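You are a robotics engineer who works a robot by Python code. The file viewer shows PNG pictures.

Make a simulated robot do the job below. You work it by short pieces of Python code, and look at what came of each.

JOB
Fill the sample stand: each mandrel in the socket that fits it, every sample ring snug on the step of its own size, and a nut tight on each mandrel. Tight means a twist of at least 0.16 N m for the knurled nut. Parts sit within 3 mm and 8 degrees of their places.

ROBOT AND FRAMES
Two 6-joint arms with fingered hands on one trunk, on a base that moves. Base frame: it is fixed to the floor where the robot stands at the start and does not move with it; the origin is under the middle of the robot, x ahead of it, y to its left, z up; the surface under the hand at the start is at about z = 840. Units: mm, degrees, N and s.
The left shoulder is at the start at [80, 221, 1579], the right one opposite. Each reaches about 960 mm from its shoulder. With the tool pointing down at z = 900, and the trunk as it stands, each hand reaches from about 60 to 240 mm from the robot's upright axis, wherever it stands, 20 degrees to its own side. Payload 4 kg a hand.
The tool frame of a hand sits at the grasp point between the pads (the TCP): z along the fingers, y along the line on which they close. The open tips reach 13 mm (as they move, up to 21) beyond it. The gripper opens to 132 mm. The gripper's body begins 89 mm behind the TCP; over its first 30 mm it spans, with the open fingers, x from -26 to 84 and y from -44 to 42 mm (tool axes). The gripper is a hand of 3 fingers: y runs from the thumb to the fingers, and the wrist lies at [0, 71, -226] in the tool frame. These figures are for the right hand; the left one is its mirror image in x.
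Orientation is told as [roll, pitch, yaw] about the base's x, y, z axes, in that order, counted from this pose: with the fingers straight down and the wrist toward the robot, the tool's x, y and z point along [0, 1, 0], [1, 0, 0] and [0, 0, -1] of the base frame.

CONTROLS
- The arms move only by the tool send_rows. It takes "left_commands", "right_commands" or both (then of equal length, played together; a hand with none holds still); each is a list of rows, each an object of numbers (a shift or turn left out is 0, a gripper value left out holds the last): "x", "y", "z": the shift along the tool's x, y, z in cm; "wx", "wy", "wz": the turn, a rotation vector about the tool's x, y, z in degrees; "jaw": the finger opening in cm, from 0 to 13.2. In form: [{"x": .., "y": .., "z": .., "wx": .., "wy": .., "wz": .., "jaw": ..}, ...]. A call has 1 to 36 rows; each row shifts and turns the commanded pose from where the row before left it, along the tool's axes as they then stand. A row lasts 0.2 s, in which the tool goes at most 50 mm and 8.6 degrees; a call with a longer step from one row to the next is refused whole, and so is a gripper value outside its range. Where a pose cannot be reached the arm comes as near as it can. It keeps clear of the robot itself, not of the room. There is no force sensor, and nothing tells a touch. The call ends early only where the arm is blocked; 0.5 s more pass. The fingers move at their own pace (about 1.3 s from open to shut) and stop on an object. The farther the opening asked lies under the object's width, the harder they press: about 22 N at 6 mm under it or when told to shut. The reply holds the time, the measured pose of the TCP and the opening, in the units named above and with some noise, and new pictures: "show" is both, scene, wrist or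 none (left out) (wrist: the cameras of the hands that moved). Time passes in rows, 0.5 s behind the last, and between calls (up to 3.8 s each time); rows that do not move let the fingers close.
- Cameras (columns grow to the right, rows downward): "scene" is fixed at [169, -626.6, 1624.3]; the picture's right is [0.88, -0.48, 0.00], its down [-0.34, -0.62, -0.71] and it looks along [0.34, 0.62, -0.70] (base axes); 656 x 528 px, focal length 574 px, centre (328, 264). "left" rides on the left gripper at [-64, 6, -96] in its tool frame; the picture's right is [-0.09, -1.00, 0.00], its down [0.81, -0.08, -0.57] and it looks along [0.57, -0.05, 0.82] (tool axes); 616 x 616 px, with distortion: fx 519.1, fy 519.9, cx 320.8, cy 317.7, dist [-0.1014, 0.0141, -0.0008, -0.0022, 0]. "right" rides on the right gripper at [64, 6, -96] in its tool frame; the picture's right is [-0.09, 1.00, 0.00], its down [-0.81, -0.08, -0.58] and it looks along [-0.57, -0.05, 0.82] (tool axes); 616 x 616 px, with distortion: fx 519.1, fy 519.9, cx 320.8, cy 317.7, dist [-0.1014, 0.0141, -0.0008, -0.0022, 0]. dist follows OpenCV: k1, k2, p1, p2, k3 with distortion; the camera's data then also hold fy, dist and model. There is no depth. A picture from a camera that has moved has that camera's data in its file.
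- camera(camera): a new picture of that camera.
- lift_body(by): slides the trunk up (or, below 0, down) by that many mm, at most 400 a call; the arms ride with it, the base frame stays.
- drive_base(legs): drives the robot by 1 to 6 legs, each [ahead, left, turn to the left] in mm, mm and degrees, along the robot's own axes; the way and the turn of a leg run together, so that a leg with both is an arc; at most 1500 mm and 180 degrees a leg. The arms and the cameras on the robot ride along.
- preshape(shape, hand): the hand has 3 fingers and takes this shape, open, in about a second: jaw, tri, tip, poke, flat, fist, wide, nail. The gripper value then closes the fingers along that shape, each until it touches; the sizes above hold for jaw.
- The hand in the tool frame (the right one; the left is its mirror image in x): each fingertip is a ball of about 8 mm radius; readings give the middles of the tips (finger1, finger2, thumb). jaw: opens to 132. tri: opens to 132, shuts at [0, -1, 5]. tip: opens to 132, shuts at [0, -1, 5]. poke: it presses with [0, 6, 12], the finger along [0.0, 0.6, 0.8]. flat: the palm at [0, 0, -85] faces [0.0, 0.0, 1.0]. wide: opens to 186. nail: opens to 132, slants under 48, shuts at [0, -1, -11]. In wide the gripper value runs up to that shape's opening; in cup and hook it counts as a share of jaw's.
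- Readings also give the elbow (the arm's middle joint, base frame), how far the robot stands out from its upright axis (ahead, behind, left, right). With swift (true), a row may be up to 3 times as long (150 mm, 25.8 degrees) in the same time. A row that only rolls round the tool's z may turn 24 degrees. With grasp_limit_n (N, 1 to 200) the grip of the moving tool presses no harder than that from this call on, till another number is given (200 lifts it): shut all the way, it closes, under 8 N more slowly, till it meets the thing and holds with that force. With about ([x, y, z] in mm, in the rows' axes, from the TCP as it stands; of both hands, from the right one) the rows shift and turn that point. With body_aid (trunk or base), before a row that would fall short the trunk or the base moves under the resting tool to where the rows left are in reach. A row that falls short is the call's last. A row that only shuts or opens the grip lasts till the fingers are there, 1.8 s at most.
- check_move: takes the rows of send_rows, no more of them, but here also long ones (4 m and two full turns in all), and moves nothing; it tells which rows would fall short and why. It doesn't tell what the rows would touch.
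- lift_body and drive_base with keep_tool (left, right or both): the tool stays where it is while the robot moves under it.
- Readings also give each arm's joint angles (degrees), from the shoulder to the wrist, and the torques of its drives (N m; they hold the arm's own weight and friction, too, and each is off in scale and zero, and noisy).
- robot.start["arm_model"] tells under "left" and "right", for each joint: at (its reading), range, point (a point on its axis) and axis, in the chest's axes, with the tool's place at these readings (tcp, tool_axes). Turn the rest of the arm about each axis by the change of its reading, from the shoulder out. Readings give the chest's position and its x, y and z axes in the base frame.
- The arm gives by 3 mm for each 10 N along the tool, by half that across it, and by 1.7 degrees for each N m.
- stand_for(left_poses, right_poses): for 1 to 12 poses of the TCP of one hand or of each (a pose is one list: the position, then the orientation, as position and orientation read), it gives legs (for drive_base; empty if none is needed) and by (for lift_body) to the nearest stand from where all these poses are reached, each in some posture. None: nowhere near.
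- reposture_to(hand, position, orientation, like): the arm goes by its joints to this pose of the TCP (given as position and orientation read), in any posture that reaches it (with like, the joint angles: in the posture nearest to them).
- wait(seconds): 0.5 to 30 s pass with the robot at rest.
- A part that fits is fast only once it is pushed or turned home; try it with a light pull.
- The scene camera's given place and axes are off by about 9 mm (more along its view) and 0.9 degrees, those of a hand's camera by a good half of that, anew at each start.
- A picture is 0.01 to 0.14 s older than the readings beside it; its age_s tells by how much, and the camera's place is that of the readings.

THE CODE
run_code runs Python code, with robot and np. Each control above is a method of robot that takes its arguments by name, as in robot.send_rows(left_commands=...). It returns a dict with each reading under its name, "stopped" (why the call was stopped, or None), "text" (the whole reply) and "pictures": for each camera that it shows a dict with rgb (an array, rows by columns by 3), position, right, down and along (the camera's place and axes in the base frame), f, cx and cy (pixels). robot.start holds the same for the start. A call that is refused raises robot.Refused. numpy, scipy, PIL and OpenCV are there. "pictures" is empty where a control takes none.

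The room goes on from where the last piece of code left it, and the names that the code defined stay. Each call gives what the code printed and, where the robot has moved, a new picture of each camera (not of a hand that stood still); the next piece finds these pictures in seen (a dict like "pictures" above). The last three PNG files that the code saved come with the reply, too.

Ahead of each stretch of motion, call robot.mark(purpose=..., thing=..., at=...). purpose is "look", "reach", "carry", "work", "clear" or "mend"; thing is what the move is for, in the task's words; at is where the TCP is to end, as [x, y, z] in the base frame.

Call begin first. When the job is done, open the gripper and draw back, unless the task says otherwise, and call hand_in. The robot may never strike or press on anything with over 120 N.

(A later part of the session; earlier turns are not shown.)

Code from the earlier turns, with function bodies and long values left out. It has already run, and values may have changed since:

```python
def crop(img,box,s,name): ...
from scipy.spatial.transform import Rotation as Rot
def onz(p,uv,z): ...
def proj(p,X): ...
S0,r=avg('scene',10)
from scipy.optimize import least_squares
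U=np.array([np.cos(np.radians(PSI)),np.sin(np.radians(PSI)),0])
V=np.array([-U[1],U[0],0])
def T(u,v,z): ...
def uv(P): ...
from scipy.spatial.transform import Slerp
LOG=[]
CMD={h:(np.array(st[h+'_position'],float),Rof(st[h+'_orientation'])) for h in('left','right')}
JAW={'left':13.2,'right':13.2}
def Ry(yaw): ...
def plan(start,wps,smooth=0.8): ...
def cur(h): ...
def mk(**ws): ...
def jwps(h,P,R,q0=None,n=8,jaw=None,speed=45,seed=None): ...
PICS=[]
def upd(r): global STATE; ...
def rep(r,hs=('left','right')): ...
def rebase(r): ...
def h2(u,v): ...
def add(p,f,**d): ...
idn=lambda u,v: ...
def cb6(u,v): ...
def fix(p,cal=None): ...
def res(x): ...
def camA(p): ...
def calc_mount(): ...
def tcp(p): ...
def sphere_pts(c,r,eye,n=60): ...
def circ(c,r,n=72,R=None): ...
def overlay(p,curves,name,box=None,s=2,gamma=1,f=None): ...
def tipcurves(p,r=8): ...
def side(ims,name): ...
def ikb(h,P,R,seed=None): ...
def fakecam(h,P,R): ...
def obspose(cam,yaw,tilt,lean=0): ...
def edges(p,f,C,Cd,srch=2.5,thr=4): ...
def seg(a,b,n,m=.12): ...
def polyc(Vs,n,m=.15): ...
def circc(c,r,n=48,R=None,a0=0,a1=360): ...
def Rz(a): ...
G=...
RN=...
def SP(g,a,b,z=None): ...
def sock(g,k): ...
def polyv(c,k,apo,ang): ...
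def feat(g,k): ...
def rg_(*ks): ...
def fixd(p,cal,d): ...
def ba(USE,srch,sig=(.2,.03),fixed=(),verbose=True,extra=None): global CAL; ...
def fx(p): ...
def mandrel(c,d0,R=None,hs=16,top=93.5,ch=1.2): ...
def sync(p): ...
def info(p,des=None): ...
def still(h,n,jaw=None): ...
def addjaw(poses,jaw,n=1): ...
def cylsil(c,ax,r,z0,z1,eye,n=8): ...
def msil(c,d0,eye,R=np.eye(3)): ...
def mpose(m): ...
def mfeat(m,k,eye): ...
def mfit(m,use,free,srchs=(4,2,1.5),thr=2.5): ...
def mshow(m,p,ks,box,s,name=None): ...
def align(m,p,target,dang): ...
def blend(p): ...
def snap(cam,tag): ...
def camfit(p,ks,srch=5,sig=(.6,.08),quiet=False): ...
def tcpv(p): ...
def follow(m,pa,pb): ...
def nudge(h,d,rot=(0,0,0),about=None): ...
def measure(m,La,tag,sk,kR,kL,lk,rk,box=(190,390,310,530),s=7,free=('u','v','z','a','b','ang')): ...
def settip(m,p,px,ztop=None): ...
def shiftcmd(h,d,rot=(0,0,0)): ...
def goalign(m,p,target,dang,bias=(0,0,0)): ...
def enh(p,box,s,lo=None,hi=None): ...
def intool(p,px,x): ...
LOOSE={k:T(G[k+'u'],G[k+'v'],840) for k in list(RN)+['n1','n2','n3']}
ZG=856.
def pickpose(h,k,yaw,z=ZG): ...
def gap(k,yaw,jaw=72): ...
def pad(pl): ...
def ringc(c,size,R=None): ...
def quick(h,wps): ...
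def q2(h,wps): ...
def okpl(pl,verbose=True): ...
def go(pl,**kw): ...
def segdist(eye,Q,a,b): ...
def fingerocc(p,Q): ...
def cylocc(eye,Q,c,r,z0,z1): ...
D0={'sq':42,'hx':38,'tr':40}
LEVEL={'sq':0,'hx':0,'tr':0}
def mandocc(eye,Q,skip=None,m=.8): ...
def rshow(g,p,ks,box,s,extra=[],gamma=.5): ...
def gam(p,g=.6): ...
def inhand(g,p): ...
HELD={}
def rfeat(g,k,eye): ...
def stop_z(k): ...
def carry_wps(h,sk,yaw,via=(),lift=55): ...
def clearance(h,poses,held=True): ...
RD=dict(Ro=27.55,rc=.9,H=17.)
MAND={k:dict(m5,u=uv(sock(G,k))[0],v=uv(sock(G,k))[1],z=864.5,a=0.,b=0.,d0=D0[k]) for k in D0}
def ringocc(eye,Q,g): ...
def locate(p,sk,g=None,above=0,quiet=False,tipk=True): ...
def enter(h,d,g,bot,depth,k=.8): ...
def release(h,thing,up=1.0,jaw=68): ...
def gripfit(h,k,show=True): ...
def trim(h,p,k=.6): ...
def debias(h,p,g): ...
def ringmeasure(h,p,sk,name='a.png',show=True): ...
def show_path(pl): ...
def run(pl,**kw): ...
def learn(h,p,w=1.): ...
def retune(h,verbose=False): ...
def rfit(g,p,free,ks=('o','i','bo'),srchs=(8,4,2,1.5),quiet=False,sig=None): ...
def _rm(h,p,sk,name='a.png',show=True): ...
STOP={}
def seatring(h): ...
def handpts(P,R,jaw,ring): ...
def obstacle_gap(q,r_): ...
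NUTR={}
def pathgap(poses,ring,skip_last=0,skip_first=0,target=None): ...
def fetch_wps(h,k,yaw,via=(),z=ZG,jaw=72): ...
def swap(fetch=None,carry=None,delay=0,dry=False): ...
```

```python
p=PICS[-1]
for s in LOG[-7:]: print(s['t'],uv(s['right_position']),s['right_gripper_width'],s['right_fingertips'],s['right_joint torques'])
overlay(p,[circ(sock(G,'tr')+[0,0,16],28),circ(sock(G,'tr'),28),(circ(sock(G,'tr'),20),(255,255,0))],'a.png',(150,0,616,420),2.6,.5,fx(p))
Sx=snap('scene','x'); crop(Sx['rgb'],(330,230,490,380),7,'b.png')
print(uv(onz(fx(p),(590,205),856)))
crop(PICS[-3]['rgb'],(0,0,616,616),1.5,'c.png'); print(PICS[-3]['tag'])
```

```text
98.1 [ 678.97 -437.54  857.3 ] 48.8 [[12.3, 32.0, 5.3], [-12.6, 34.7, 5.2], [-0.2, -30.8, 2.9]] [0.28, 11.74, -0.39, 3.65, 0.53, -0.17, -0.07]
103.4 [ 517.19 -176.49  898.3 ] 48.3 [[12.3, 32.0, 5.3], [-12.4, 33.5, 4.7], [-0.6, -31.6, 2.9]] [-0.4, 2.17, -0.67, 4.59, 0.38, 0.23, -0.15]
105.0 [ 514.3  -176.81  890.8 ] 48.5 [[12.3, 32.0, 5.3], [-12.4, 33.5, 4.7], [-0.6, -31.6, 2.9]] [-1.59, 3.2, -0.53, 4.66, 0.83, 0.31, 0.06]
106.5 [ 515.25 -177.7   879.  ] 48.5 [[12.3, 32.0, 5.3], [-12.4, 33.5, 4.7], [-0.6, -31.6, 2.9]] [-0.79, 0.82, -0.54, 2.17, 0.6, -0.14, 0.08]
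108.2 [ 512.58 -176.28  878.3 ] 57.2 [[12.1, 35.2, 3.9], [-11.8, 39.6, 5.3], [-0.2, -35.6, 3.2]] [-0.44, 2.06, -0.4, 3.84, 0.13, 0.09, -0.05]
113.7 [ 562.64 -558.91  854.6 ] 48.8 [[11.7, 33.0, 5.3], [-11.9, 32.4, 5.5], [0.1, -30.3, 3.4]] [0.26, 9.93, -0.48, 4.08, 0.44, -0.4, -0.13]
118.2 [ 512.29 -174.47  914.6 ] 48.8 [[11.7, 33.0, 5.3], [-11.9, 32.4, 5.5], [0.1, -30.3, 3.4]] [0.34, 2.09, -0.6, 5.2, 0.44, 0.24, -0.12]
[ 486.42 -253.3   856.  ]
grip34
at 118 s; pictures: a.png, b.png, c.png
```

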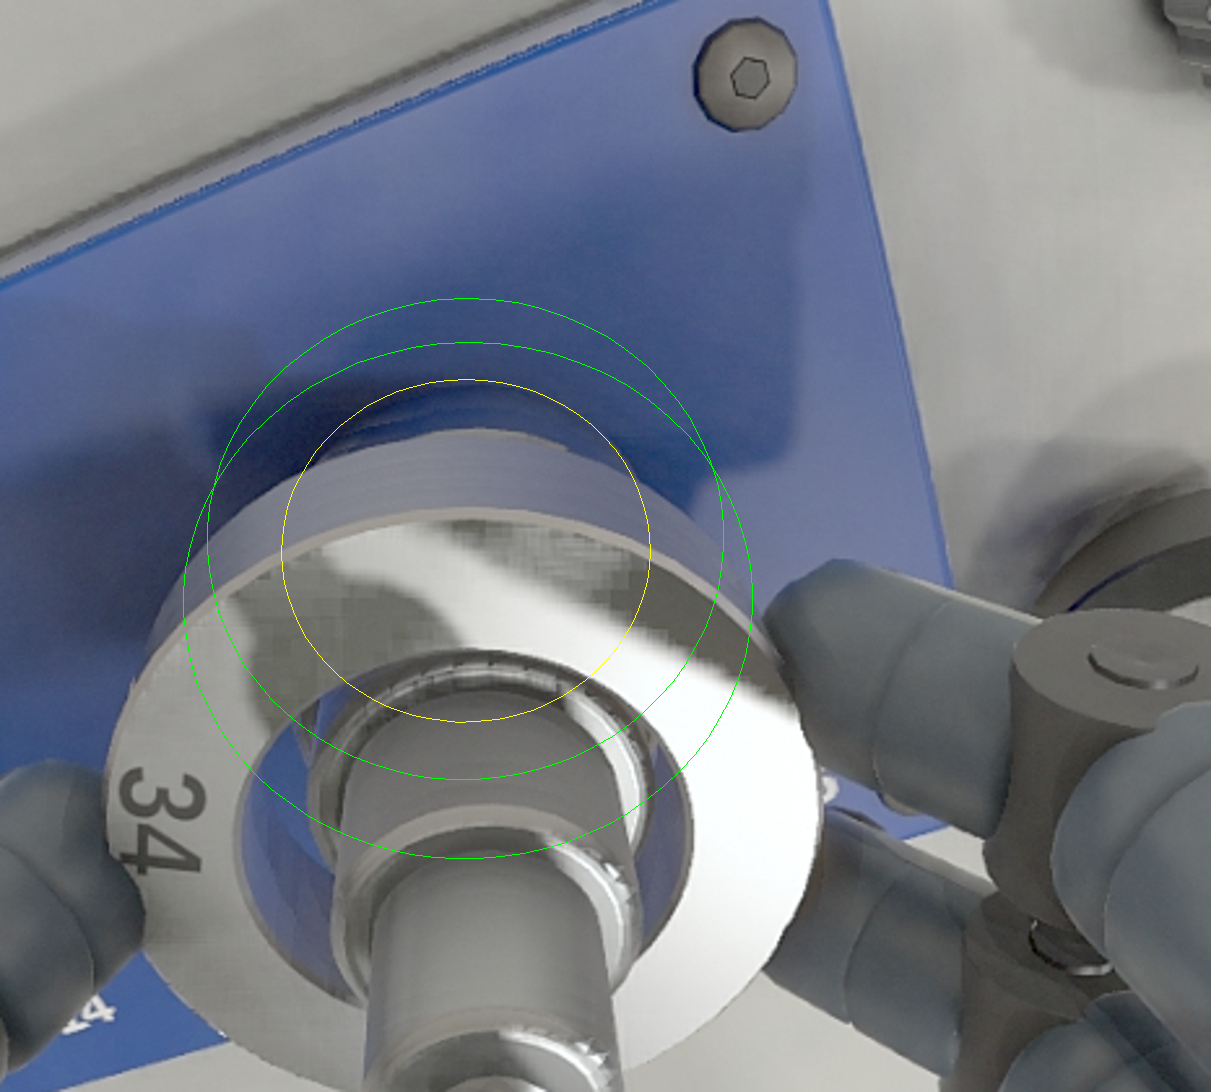

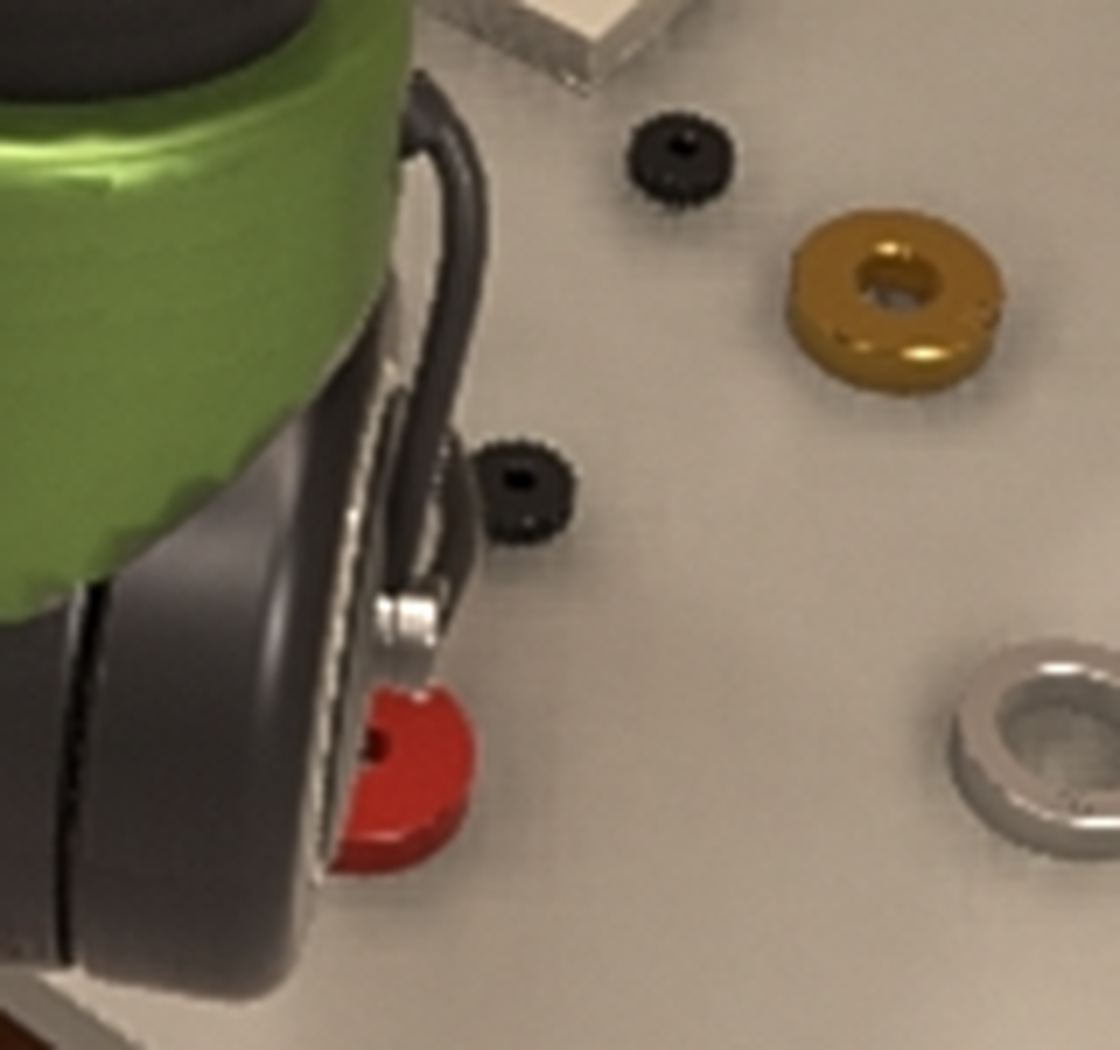

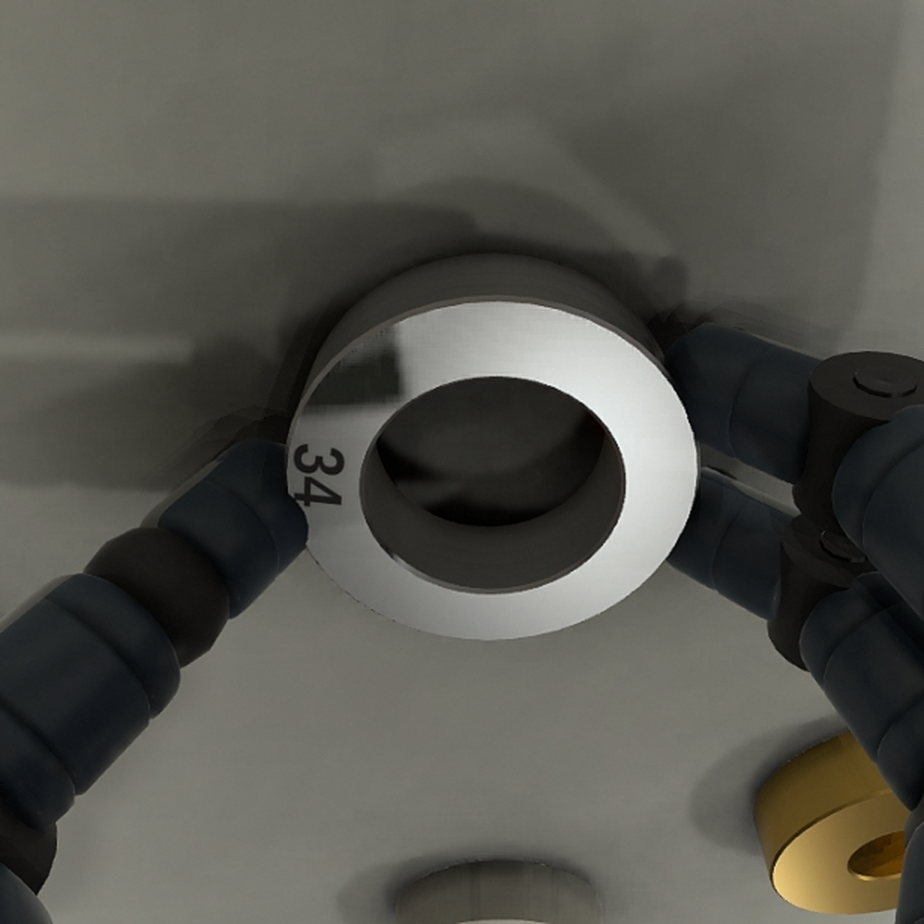

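```python
LEVEL['tr']=0
def release(h,thing,up=2.5,jaw=70,purpose='clear',need=5):
    Pn,Rn=nudge(h,(0,0,up)); robot.mark(purpose=purpose,thing=thing,at=[float(Pn[0]),float(Pn[1]),985.])
    r=go({h:[(Pn,Rn,JAW[h]*10),(Pn,Rn,jaw)]},quiet=True)
    print('opened',r[h+'_gripper_width'],r[h+'_fingertips'])
    if r[h+'_gripper_width']<jaw-need: raise RuntimeError('fingers not open')
    return r
retune('right'); g,p=HELD['right']; o,_=inhand(g,p); P0,R0_=CMD['right']; d=STOP['right'][1]
Pd=T(620,-165,855.8+1.3)-R0_@o; top=P0*[1,1,0]-T(d[0],d[1],0)*.6
w=[(top+[0,0,935],None,None,20),(top+[0,0,982],None,None,28),(top+T(50,7,990),None,None,35),(Pd+T(-10,0,70),None,None,40),(Pd+[0,0,30],None,None,30),(Pd,None,None,12)]
pl=mk(right=w); print(pathgap([cur('right')]+pl['right'],True,target='tr'),uv(Pd))
robot.mark(purpose='mend',thing='sample ring 34',at=Pd.tolist())
r=go(pl); p=snap('right','down34'); learn('right',p,.5)
r=release('right','sample ring 34',up=0,jaw=72,purpose='mend')
p=snap('right','down34b'); g=rfit(follow(dict(g,ang=0),HELD['right'][1],p),p,['u','v','z'],srchs=(8,4,2,1.5)); LOOSE['34']=T(g['u'],g['v'],840)
Sx=snap('scene','x'); crop(Sx['rgb'],(310,240,450,370),7,'b.png')
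```

```text
[8, 8, 12, 16, 1, 9, 25, 42, 53, 55, 56, 56, 56] [ 619.81 -162.27  856.1 ]
t 121.3 stopped None chest [244.5, -54.6, 1580.0]
right uvz [ 619.08 -162.47  856.3 ] err uvz [-0.73 -0.21  0.2 ] ori [-0.2, 0.0, -84.6] drot [0.04 0.17 0.09] w 48.6 
   tips [[11.7, 33.0, 5.3], [-11.9, 32.4, 5.5], [0.1, -30.3, 3.4]] 
   q [-21.7, -3.9, 0.0, 79.7, 38.5, -55.7, 110.4] tq [0.46, 8.06, -0.61, 4.38, 0.51, 0.24, -0.12]
opened 71.9 [[12.6, 43.3, 5.0], [-13.1, 44.0, 4.6], [0.5, -44.9, 3.6]]
{'u': 619.74, 'v': -165.2, 'z': 855.64} [('o', 88, 0.52), ('i', 59, 0.35), ('bo', 30, 0.55)]
at 123 s; pictures: scene, right, b.png
```

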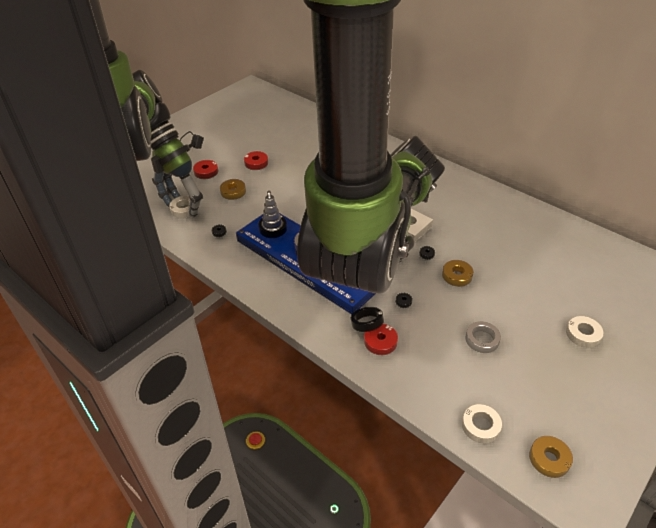

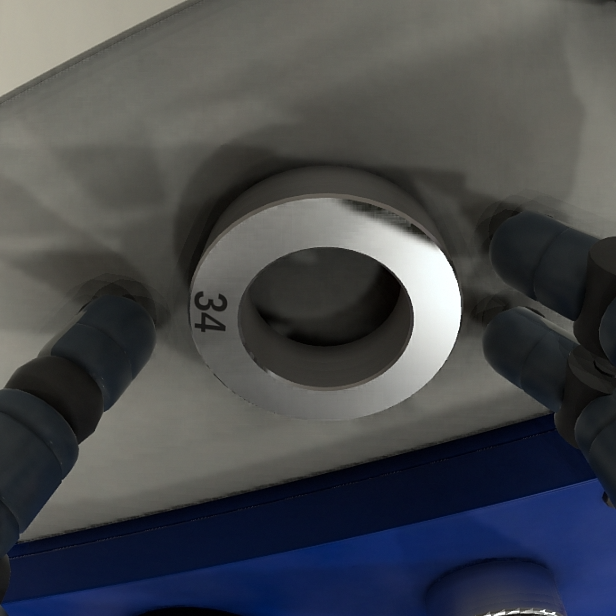

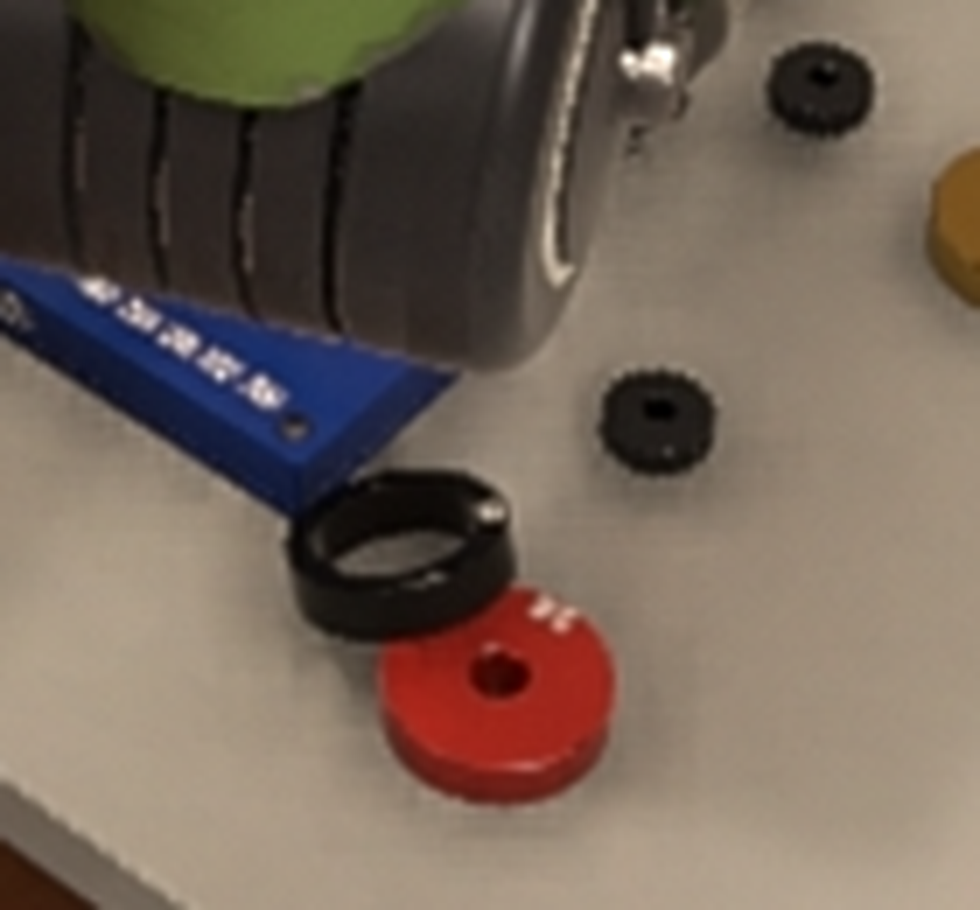

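```python
pS34=[q for q in PICS if q['tag']=='stop34'][-1]
def cS(u,v): return (310+(u+.5)/7-.5,240+(v+.5)/7-.5)
outline=[cS(*q) for q in[(286,540),(292,590),(320,628),(370,643),(440,632),(500,603),(517,570),(512,515),(480,478),(420,470),(360,478),(310,505)]]
hole=[cS(*q) for q in[(335,565),(380,580),(440,567),(468,543),(420,530),(370,538)]]
from scipy.spatial import ConvexHull
def sil(g,f,r=28):
    c,R=mpose(g); return proj(f,circ(c,r,60,R)),proj(f,circ(c-16*R[:,2],r,60,R))
def sd(pts,Q):
    e=ConvexHull(Q).equations; return (np.array(pts)@e[:,:2].T+e[:,2]).max(1)
fS=fx(S0)
def rs(x):
    g=dict(zip('uvzab',x)); c,R=mpose(g); a,b=sil(g,fS); ia,ib=sil(g,fS,20.5)
    low=circ(c-16*R[:,2],27.6,72,R)[:,2].min()
    a2,b2=sil(g,fx(pS34))
    return np.r_[sd(outline,np.vstack([a,b]))/.4,np.maximum(sd(hole,ia),sd(hole,ib))/.5,(low-840)/.3,sd([(550,230),(575,206),(612,190)],np.vstack([a2,b2]))/3]
so=least_squares(rs,[460,-262,864,-18,5]); g40=dict(zip('uvzab',so.x),size=40,**RD); print(so.x,np.abs(so.fun).max())
c,R=mpose(g40); print('axis',uv(R[:,2]),'mid',uv(c-8*R[:,2]))
overlay(Sx,ringc(c,40,R)+ringc(LOOSE['14']+[0,0,16],14),'a.png',(340,295,410,365),12,.6,fS)
overlay(pS34,ringc(c,40,R),'b.png',(450,120,616,420),3,.5,fx(pS34))
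```

```text
[ 459.43 -259.74  865.3   -20.21    7.45] 2.494416937387655
axis [0.13 0.34 0.93] mid [ 458.42 -262.5   857.86]
at 123 s; pictures: a.png, b.png
```

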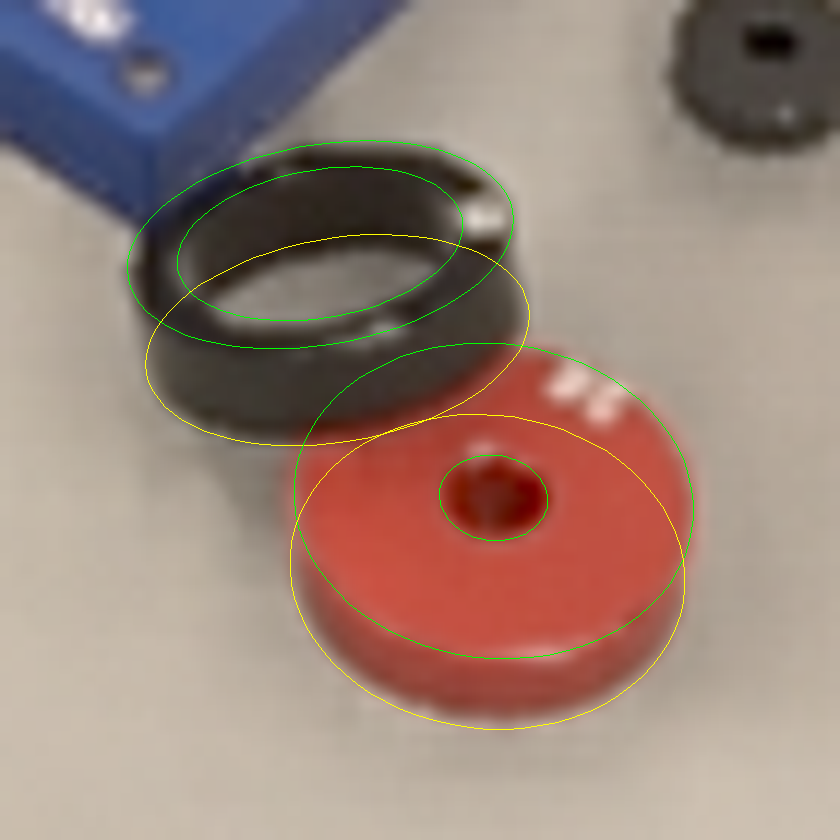

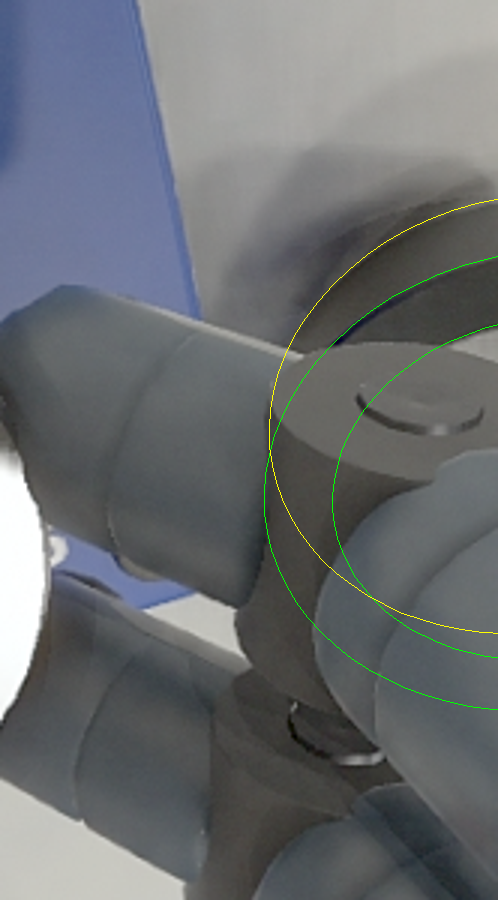

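```python
_hp=handpts
def handpts(P,R,jaw,ring,h='right'):
    sx=1 if h=='right' else -1
    return _hp(P,R,jaw,ring)+[(P+R@np.array(q,float),r_) for q,r_ in(((sx*64,6,-100),14),((sx*72,6,-110),16),((sx*40,6,-108),14))]
def pathgap(poses,ring,target=None,h='right'):
    out=[]
    for i in range(len(poses)-1):
        (Pa,Ra,ja),(Pb,Rb,jb)=poses[i],poses[i+1]; g=1e9
        for s in(0,.33,.67):
            P=Pa+(Pb-Pa)*s; pts=handpts(P,Ra,ja,ring,h)
            if ring and np.linalg.norm((P-sock(G,target))[:2])>6: pts+=[(P+[22*np.cos(t),22*np.sin(t),-11],7) for t in np.arange(0,6.28,.52)]
            g=min(g,min(obstacle_gap(*a) for a in pts))
        out.append(int(g))
    return out
c40,R40=mpose(g40); mid=c40-8*R40[:,2]
Rg=Ry(-45)@Rot.from_euler('x',-8,degrees=True).as_matrix(); print('lean',uv(-Rg[:,2]),'ring axis in tool',Rg.T@R40[:,2])
Pg=mid+[0,0,1.5]-Rg@np.array([0,1.5,4.5])
for t in([12,34,5],[-12,34,5],[0,-34,4],[12,44,5],[-12,44,5],[0,-45,4]):
    q=Pg+Rg@np.array(t,float); print(uv(q),'over ring mid %.1f'%((q-mid)@R40[:,2]))
print('gap at grip',min(obstacle_gap(*a) for a in handpts(Pg,Rg,72,False)))
retune('right'); P0,R0_=CMD['right']; Ph=Pg+[0,0,40]
w=[(P0+[0,0,40],None,None,25),(T(600,-250,935),Ry(-90),None,45),(T(520,-290,935),Ry(-65),None,45),(Ph,Rg,None,35)]
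pl=mk(right=w); gp=pathgap([cur('right')]+pl['right'],False); print(gp)
robot.mark(purpose='mend',thing='sample ring 40',at=Pg.tolist())
assert min(gp)>8
r=go(pl); p=snap('right','over40'); learn('right',p,.7)
g40=rfit(g40,p,['u','v','z','a','b'],ks=('o','i'),srchs=(10,6,4,2,1.5),sig=dict(u=2,v=2,z=1.5,a=3,b=3))
rshow(g40,p,('o','i','bo'),(120,60,540,460),2.5).save('a.png')
```

```text
lean [-0.1   0.1   0.99] ring axis in tool [ 0.33 -0.02 -0.94]
[ 489.71 -276.82  863.39] over ring mid 4.2
[ 472.74 -293.79  863.39] over ring mid -3.8
[ 433.51 -237.59  854.91] over ring mid 2.7
[ 496.71 -283.82  864.78] over ring mid 4.0
[ 479.74 -300.79  864.78] over ring mid -4.0
[ 425.81 -229.89  853.38] over ring mid 2.9
gap at grip 12.20930600891727
[56, 56, 56, 59, 73, 60, 42, 32, 34, 43, 51, 48, 42]
t 126.3 stopped None chest [244.8, -55.1, 1579.0]
right uvz [ 454.95 -262.33  903.3 ] err uvz [-1.98 -1.32 -0.31] ori [0.0, -7.8, -24.5] drot [0.14 0.14 0.2 ] w 72.2 
   tips [[12.6, 43.3, 5.0], [-13.1, 44.0, 4.6], [0.5, -44.9, 3.6]] 
   q [-18.7, -25.8, 0.0, 107.3, 28.8, -95.9, 63.3] tq [0.03, 0.57, -0.61, 3.95, 0.36, -0.2, -0.14]
{'u': 459.96, 'v': -259.76, 'z': 865.94, 'a': -20.34, 'b': 6.44} [('o', 90, 0.13), ('i', 48, 0.98)]
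at 126 s; pictures: scene, right, a.png
```

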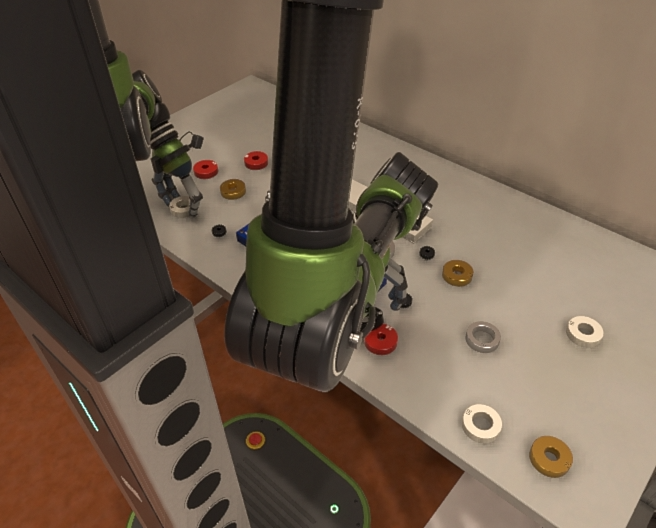

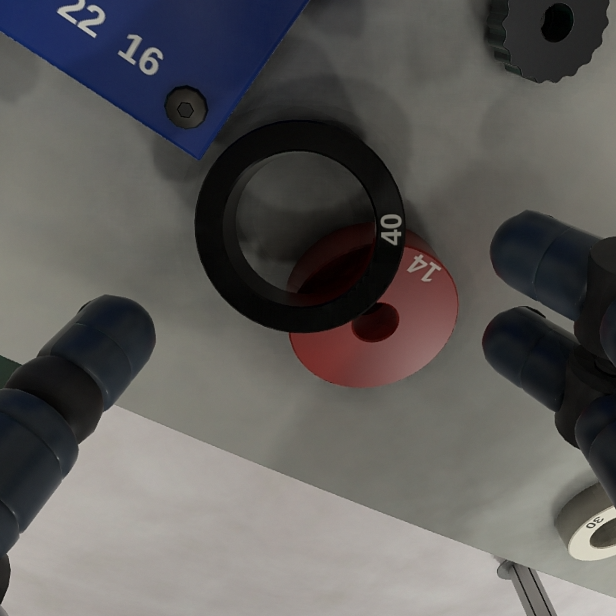

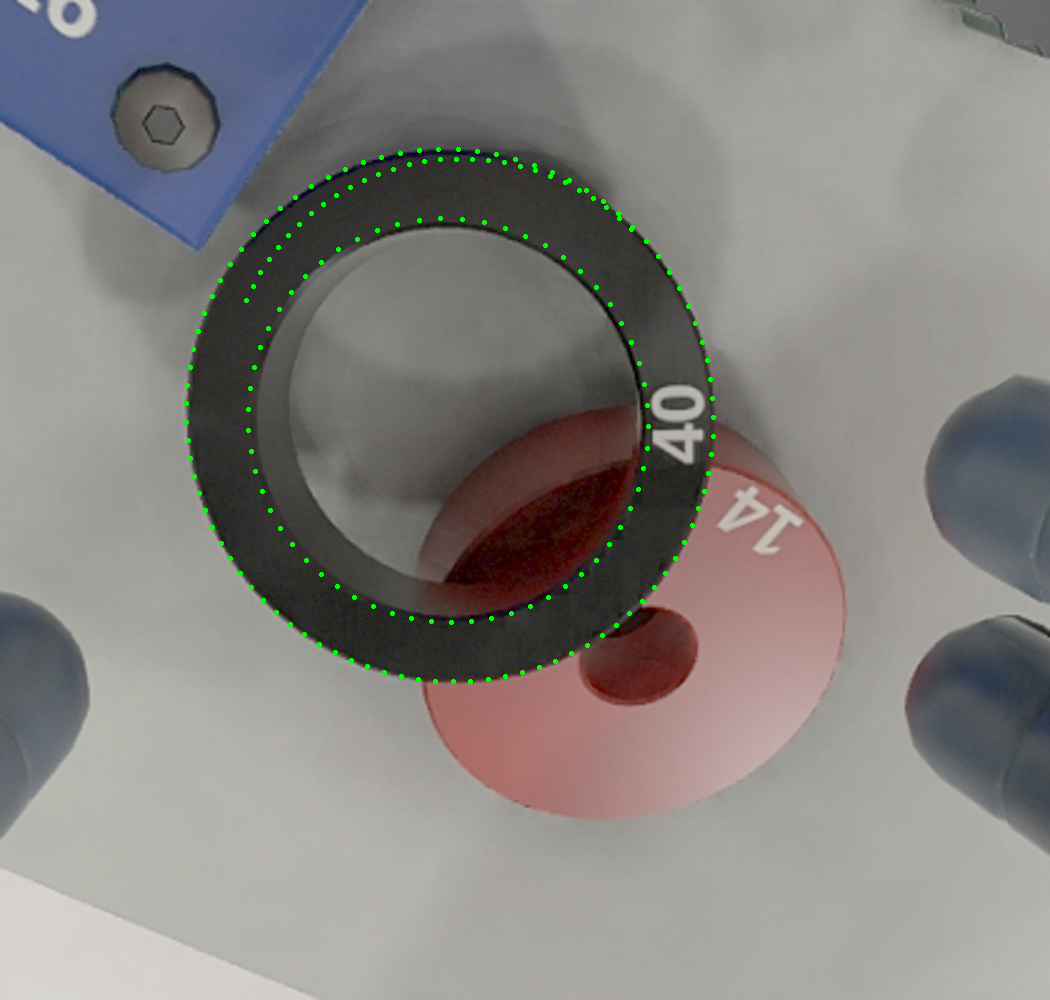

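```python
c40,R40=mpose(g40); mid=c40-8*R40[:,2]-[0,0,.4]
Rg=Ry(-43)@Rot.from_euler('x',-8,degrees=True).as_matrix(); Pg=mid+[0,0,2]-Rg@np.array([0,1.5,4.5])
e=tcpv(p)[0]-CMD['right'][0]; print(uv(e)); Pc=Pg-.8*e
pl=mk(right=[(Pc+[0,0,15],Rg,70,15),(Pc,Rg,70,8)]); pl['right']=addjaw(pl['right'],38); print(pathgap([cur('right')]+pl['right'],False))
robot.mark(purpose='mend',thing='sample ring 40',at=Pg.tolist())
r=go(pl,grasp_limit_n=10); p=snap('right','grip40b')
g=rfit(dict(g40),p,['u','v','z','a','b'],ks=('o','i'),srchs=(14,10,6,4,2,1.5),sig=dict(u=2,v=2,z=1.5,a=4,b=4)); print(inhand(g,p))
rshow(g,p,('o','i','bo'),(120,100,540,500),2).save('a.png')
```

```text
[-1.23 -1.86 -0.23]
[40, 34, 25, 17, 12, 10, 10]
t 128.9 stopped None chest [244.9, -55.0, 1579.0]
right uvz [ 459.8  -259.86  865.8 ] err uvz [ 1.28 -0.25  1.29] ori [-0.1, -8.2, -22.8] drot [-0.21 -0.08 -0.11] w 50.3 
   tips [[12.7, 33.4, 4.8], [-12.3, 33.3, 4.5], [-0.4, -32.8, 3.2]] 
   q [-19.4, -23.4, 0.0, 99.1, 28.0, -91.3, 59.5] tq [-0.2, 0.63, -0.65, 3.93, 0.31, -0.32, -0.14]
{'u': 460.76, 'v': -260.93, 'z': 866.69, 'a': -19.21, 'b': 6.22} [('o', 74, 0.28), ('i', 50, 0.28)]
(array([ 1.12,  1.59, -0.9 ]), array([ 0.31, -0.01, -0.95]))
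at 129 s; pictures: scene, right, a.png
```

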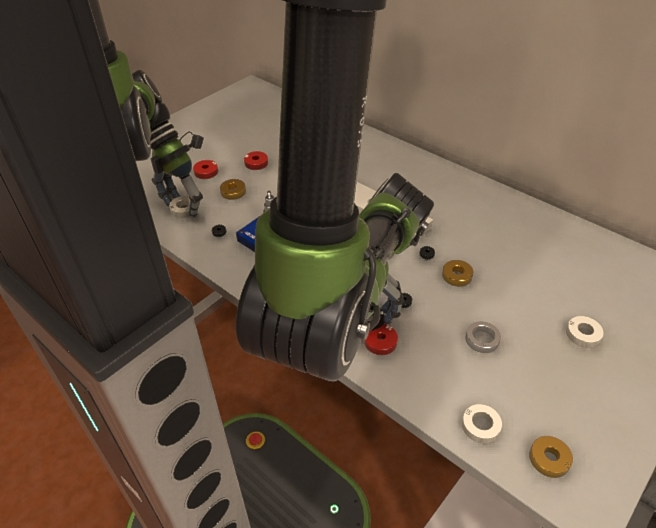

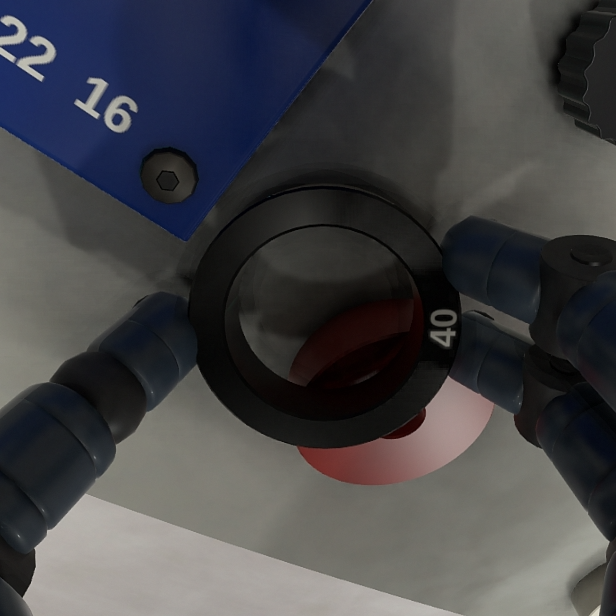

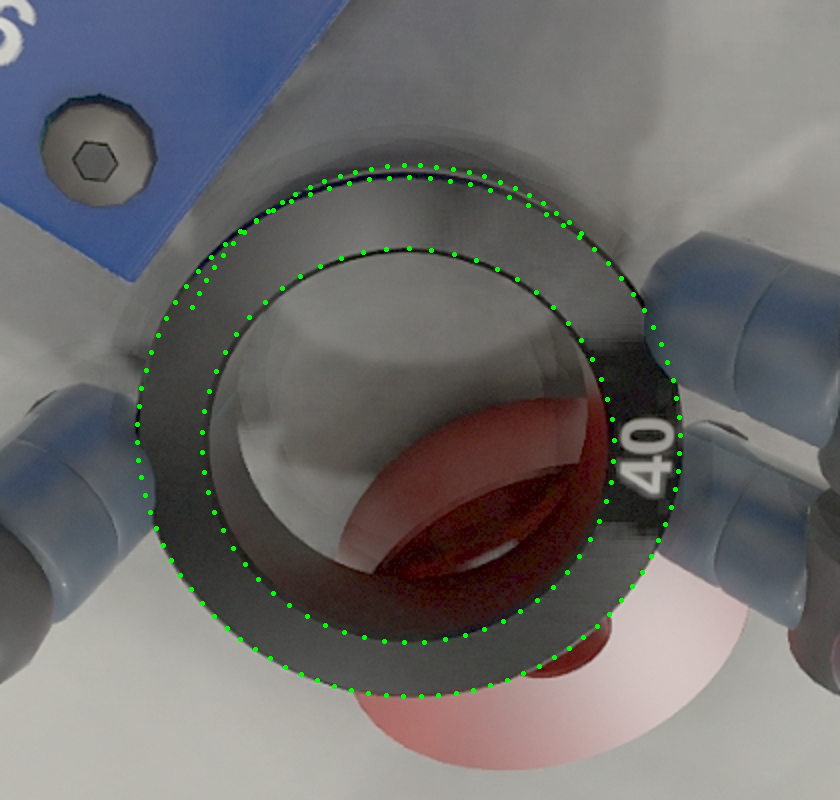

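```python
g.update(ang=0,name='40'); HELD['right']=(g,p); o,ax=inhand(g,p)
def mpose(m):
    return T(m['u'],m['v'],m['z']), Rot.from_rotvec(np.radians(m['a']*U+m['b']*V)).as_matrix()
k=np.cross(ax,[0,0,-1.]); Q=Rot.from_rotvec(k/np.linalg.norm(k)*np.arcsin(np.linalg.norm(k))).as_matrix()
Rt=Ry(-75)@Q; print(Rt@ax)
learn('right',p,.5); retune('right'); P0,R0_=CMD['right']; c=sock(G,'tr')*[1,1,0]; at=lambda z:c+[0,0,z]-Rt@o
w=[(P0+T(-1,-2,16),None,None,10),(P0+T(0,-8,70),None,None,28),(at(1000)+T(-22,-40,0),Rt,None,35),(at(998),Rt,None,25),(at(976),Rt,None,16),(at(stop_z(0)+1),Rt,None,18)]
pl=mk(right=w); gp=pathgap([cur('right')]+pl['right'],True,'tr'); print(gp); assert min(gp)>3
robot.mark(purpose='mend',thing='sample ring 40',at=(w[-1][0]-[0,0,16]).tolist())
r=go(pl); p=snap('right','stop40b')
def follow(m,pa,pb):
    c,Rm=mpose(m); Pa,Ra=tcpv(pa);Pb,Rb=tcpv(pb); D=Rb@Ra.T; c2=uv(Pb+D@(c-Pa)); R2_=D@Rm; ax=uv(R2_[:,2])
    s=np.hypot(ax[0],ax[1]); k=np.degrees(np.arcsin(s))/max(s,1e-9)
    mm=dict(m); mm.update(u=c2[0],v=c2[1],z=c2[2],a=-ax[1]*k,b=ax[0]*k,ang=m.get('ang',0)+np.degrees(np.arctan2(R2_[1,0],R2_[0,0]))); return mm
STOP['right']=('tr',)+ringmeasure('right',p,'tr')
```

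```text
[-0. -0.  1.]
[10, 11, 16, 28, 47, 56, 47, 38, 30, 24, 21, 19, 25, 19, 15, 12, 9, 6, 6]
t 133.1 stopped None chest [244.9, -54.9, 1579.0]
right uvz [ 512.98 -177.5   899.6 ] err uvz [ 0.63 -0.27  0.58] ori [18.4, 0.4, -54.6] drot [-0.18 -0.31 -0.01] w 50.5 
   tips [[12.7, 33.4, 4.8], [-12.3, 33.3, 4.5], [-0.4, -32.8, 3.2]] 
   q [-27.3, -26.0, 0.0, 103.3, 43.0, -58.2, 78.8] tq [0.15, 1.01, -0.56, 4.15, 0.55, 0.27, -0.14]
cam [ 0.43 -0.    0.37 -0.08 -0.05  0.08] mandrel d [-0.14 -0.49] [-0.01 -0.08] [('eF', 37, 0.13), ('eN', 13, 0.11), ('eR', 14, 0.09), ('s2', 20, 0.06), ('s3', 19, 0.22), ('s4', 19, 0.32), ('s5', 17, 0.31), ('tip', 23, 0.34)]
{'u': 513.93, 'v': -179.25, 'z': 900.04, 'a': -0.12, 'b': -0.29} [('o', 58, 0.24), ('i', 40, 0.2), ('bo', 19, 0.38)]
ring moved in hand [-0.05  0.03 -0.39  0.05 -0.17] tilt -0.12 -0.29 | tcp-cmd [ 0.46 -0.71  0.22]
  => offset [ 1.11 -0.2   4.97] over seat 21.3
at 133 s; pictures: scene, right, a.png
```

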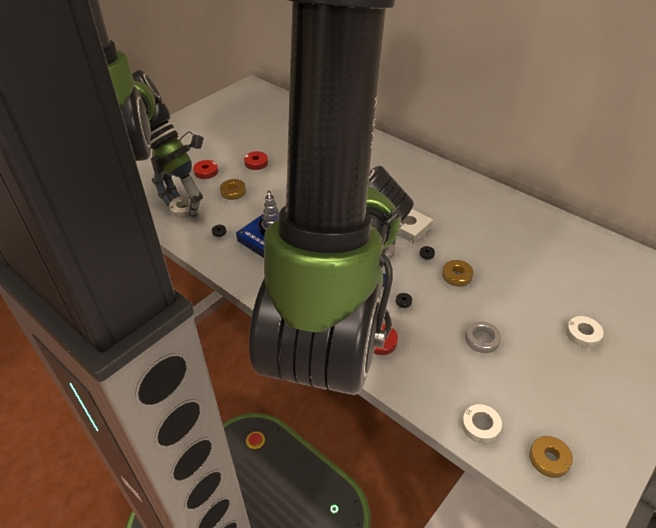

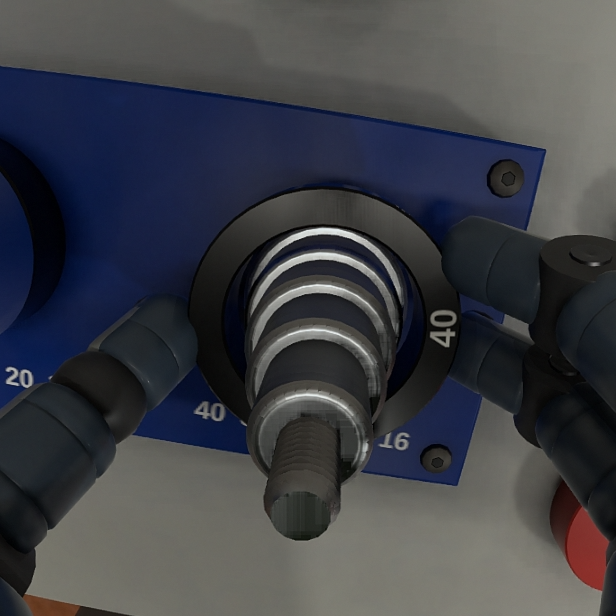

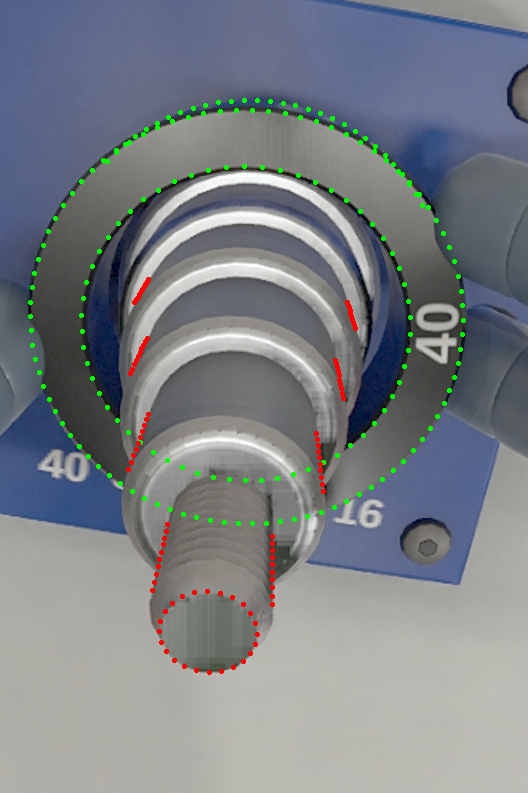

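```python
sk,d,seat,g,bot=STOP['right']
robot.mark(purpose='mend',thing='sample ring 40',at=(CMD['right'][0]-[0,0,16]).tolist())
go({'right':enter('right',d,g,bot,d[2]+5.5)},quiet=True)
p=snap('right','in40b'); d,seat,g,bot=ringmeasure('right',p,'tr'); assert d[2]<-3.2
Pn,Rn=nudge('right',(-.4*d[0],-.4*d[1],-(seat-4.2)))
go(mk(right=[(Pn,Rn,None,5)]),quiet=True)
release('right','sample ring 40',up=0,jaw=72,purpose='mend')
p=snap('right','rel40b'); locate(p,'tr',None,2)
gs=dict(RD,u=MAND['tr']['u'],v=MAND['tr']['v'],z=879.5,a=0.,b=0.,size=40); gs=rfit(gs,p,['u','v','z'],ks=('o',),srchs=(10,5,2,1.5))
rshow(gs,p,('o','i'),(150,100,520,500),2).save('a.png')
```

```text
cam [ 0.23 -0.81  0.52 -0.   -0.06  0.08] mandrel d [-0.13 -0.53] [-0.02 -0.01] [('eF', 35, 0.16), ('eN', 10, 0.17), ('eR', 15, 0.1), ('s2', 20, 0.11), ('s3', 18, 0.18), ('s4', 20, 0.18), ('s5', 19, 0.4), ('tip', 9, 0.5)]
{'u': 512.84, 'v': -179.53, 'z': 890.06, 'a': 0.37, 'b': -0.45} [('o', 55, 0.19), ('i', 35, 0.16), ('bo', 25, 0.29)]
ring moved in hand [-0.02  0.03  0.02  0.08 -0.46] tilt 0.37 -0.45 | tcp-cmd [ 0.43 -1.2   0.7 ]
  => offset [ 0.04 -0.32 -5.02] over seat 11.3
opened 72.8 [[12.0, 43.3, 4.6], [-11.6, 49.0, 5.5], [-1.2, -45.2, 4.7]]
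cam [-0.45  0.03 -0.68 -0.02 -0.07  0.07] mandrel d [-0.22 -0.5 ] [-0.01 -0.01] [('eF', 34, 0.12), ('eN', 12, 0.09), ('eR', 22, 0.08), ('s2', 20, 0.14), ('s3', 17, 0.33), ('s4', 20, 0.17), ('s5', 15, 0.31)]
{'u': 513.12, 'v': -179.16, 'z': 880.48} [('o', 64, 0.3)]
at 138 s; pictures: scene, right, a.png
```

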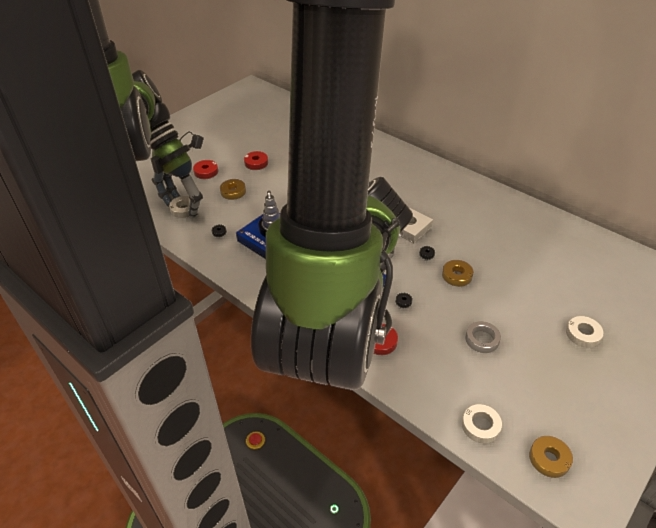

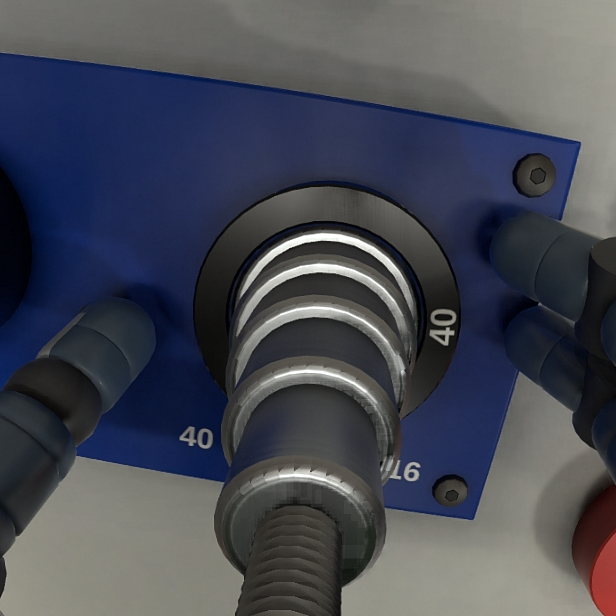

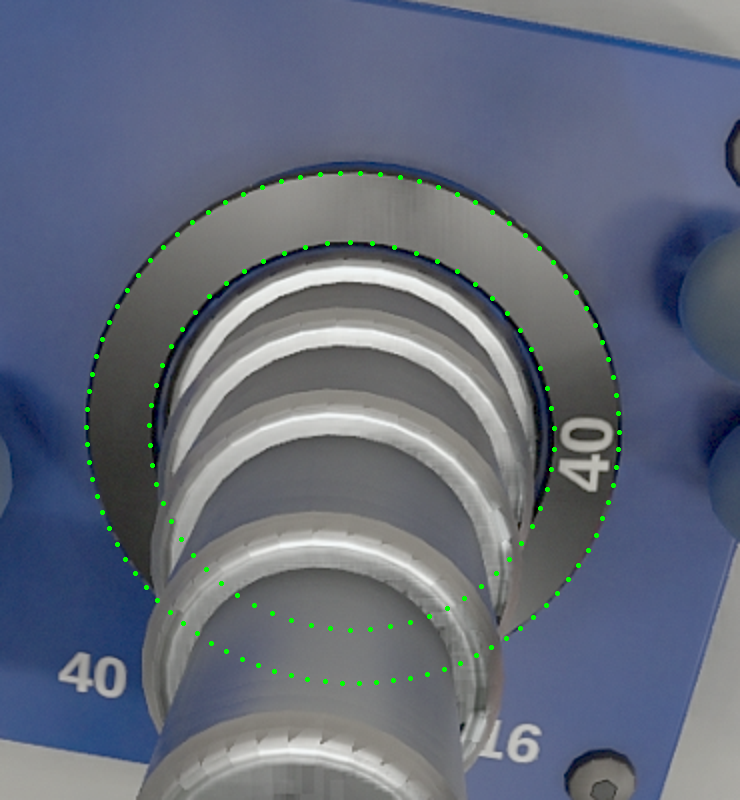

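```python
LEVEL['tr']=1; ZG=856.5
LIMIT={'left':200,'right':10}
def fetch_wps(h,k,yaw,via=(),z=None,jaw=72):
    z=z or ZG
    P0,R0_=CMD[h]; P,R=pickpose(h,k,yaw,z); nxt=via[0][0] if via else P
    D=(nxt-P0)*[1,1,0]; d=D/np.linalg.norm(D); top=P0*[1,1,0]; w=[]; zt=max(990,P0[2]+24)
    if P0[2]<950: w+=[(top+[0,0,958],None,None,28)]
    s=55
    while s<np.linalg.norm(D)-20 and min(np.linalg.norm((top+d*s-sock(G,q))[:2]) for q in D0)<82: s+=5
    Rm=None if via else Slerp([0,1],Rot.from_matrix([R0_,R]))(min(1,s/np.linalg.norm(D))).as_matrix()
    w+=[(top+[0,0,zt-3]+d*(6 if P0[2]<950 else 0),None,None,28),(top+[0,0,zt]+d*s,Rm,jaw,45)]+list(via)
    prev=w[-1][0]; e=(prev-P)*[1,1,0]; e*=min(22,np.linalg.norm(e)*.3)/np.linalg.norm(e)
    w+=[(P+[0,0,70]+e,R,jaw,45),(P+[0,0,36],R,jaw,30),(P,R,jaw,16)]
    return w
def swap(fetch=None,carry=None,delay=0,dry=False,purpose=None,**kw):
    ws={}
    for a in(fetch,carry):
        if a: retune(a[0])
    if fetch: ws[fetch[0]]=fetch_wps(*fetch)
    if carry: ws[carry[0]]=carry_wps(*carry)
    pl={h:plan(cur(h),w) for h,w in ws.items()}
    for h in pl:
        ring=bool(carry and h==carry[0]); gp=pathgap([cur(h)]+pl[h],ring,carry[1] if ring else None,h); print(h,'gaps',gp)
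        if min(gp)<3: raise RuntimeError('path too close')
    if carry and delay: pl[carry[0]]=still(carry[0],delay)+pl[carry[0]]
    if fetch: pl[fetch[0]]=addjaw(pl[fetch[0]],38)
    pl=pad(pl)
    if dry: show_path(pl); print(okpl(pl)); return
    if carry: robot.mark(purpose=purpose or 'carry',thing='sample ring %d'%HELD[carry[0]][0]['size'],at=(ws[carry[0]][-1][0]-[0,0,19]).tolist())
    else: robot.mark(purpose=purpose or 'reach',thing='sample ring %d'%RN[fetch[1]],at=ws[fetch[0]][-1][0].tolist())
    r=go(pl,quiet=True,**kw); print('t',r['t'],'rows',len(next(iter(pl.values()))))
    if fetch:
        p=gripfit(fetch[0],fetch[1]); learn(fetch[0],p,.7)
    if carry:
        h,sk=carry[:2]; p=snap(h,'stop%d'%HELD[h][0]['size']); STOP[h]=(sk,)+ringmeasure(h,p,sk); learn(h,p)
    if fetch and not 46<r[fetch[0]+'_gripper_width']<52: raise RuntimeError('grip width odd')
swap(('right','34',-100,()),purpose='mend',grasp_limit_n=200)
swap(None,('right','tr',-105,(),95))
```

```text
right gaps [5, 5, 10, 20, 25, 30, 36, 44, 56, 61, 56, 52, 53, 53, 53]
t 142.0 rows 16
{'u': 619.27, 'v': -167.77, 'z': 856.81} [('o', 66, 0.47), ('i', 60, 0.31), ('bo', 30, 0.91)]
34 in hand [-0.81  2.33  1.82] tcp-cmd [ 0.65 -0.91  2.13] w 48.9
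right gaps [50, 50, 50, 50, 58, 45, 24, 20, 18, 21, 16, 12, 10, 9]
t 145.2 rows 14
cam [ 0.47 -0.77  0.16 -0.01 -0.02  0.12] mandrel d [-0.22 -0.54] [ 0.03 -0.06] [('eF', 34, 0.13), ('eN', 12, 0.05), ('eR', 25, 0.07), ('s3', 19, 0.17), ('s4', 20, 0.13), ('s5', 20, 0.2), ('tip', 21, 0.23)]
{'u': 513.55, 'v': -179.21, 'z': 915.58, 'a': 1.27, 'b': -0.12} [('o', 54, 0.16), ('i', 41, 0.38), ('bo', 30, 0.43)]
ring moved in hand [ 0.13  0.02  0.12  1.06 -0.33] tilt 1.27 -0.12 | tcp-cmd [-0.1  -0.67  0.26]
  => offset [ 1.14 -0.03  4.29] over seat 20.6
at 145 s; pictures: scene, right, b.png, a.png
```

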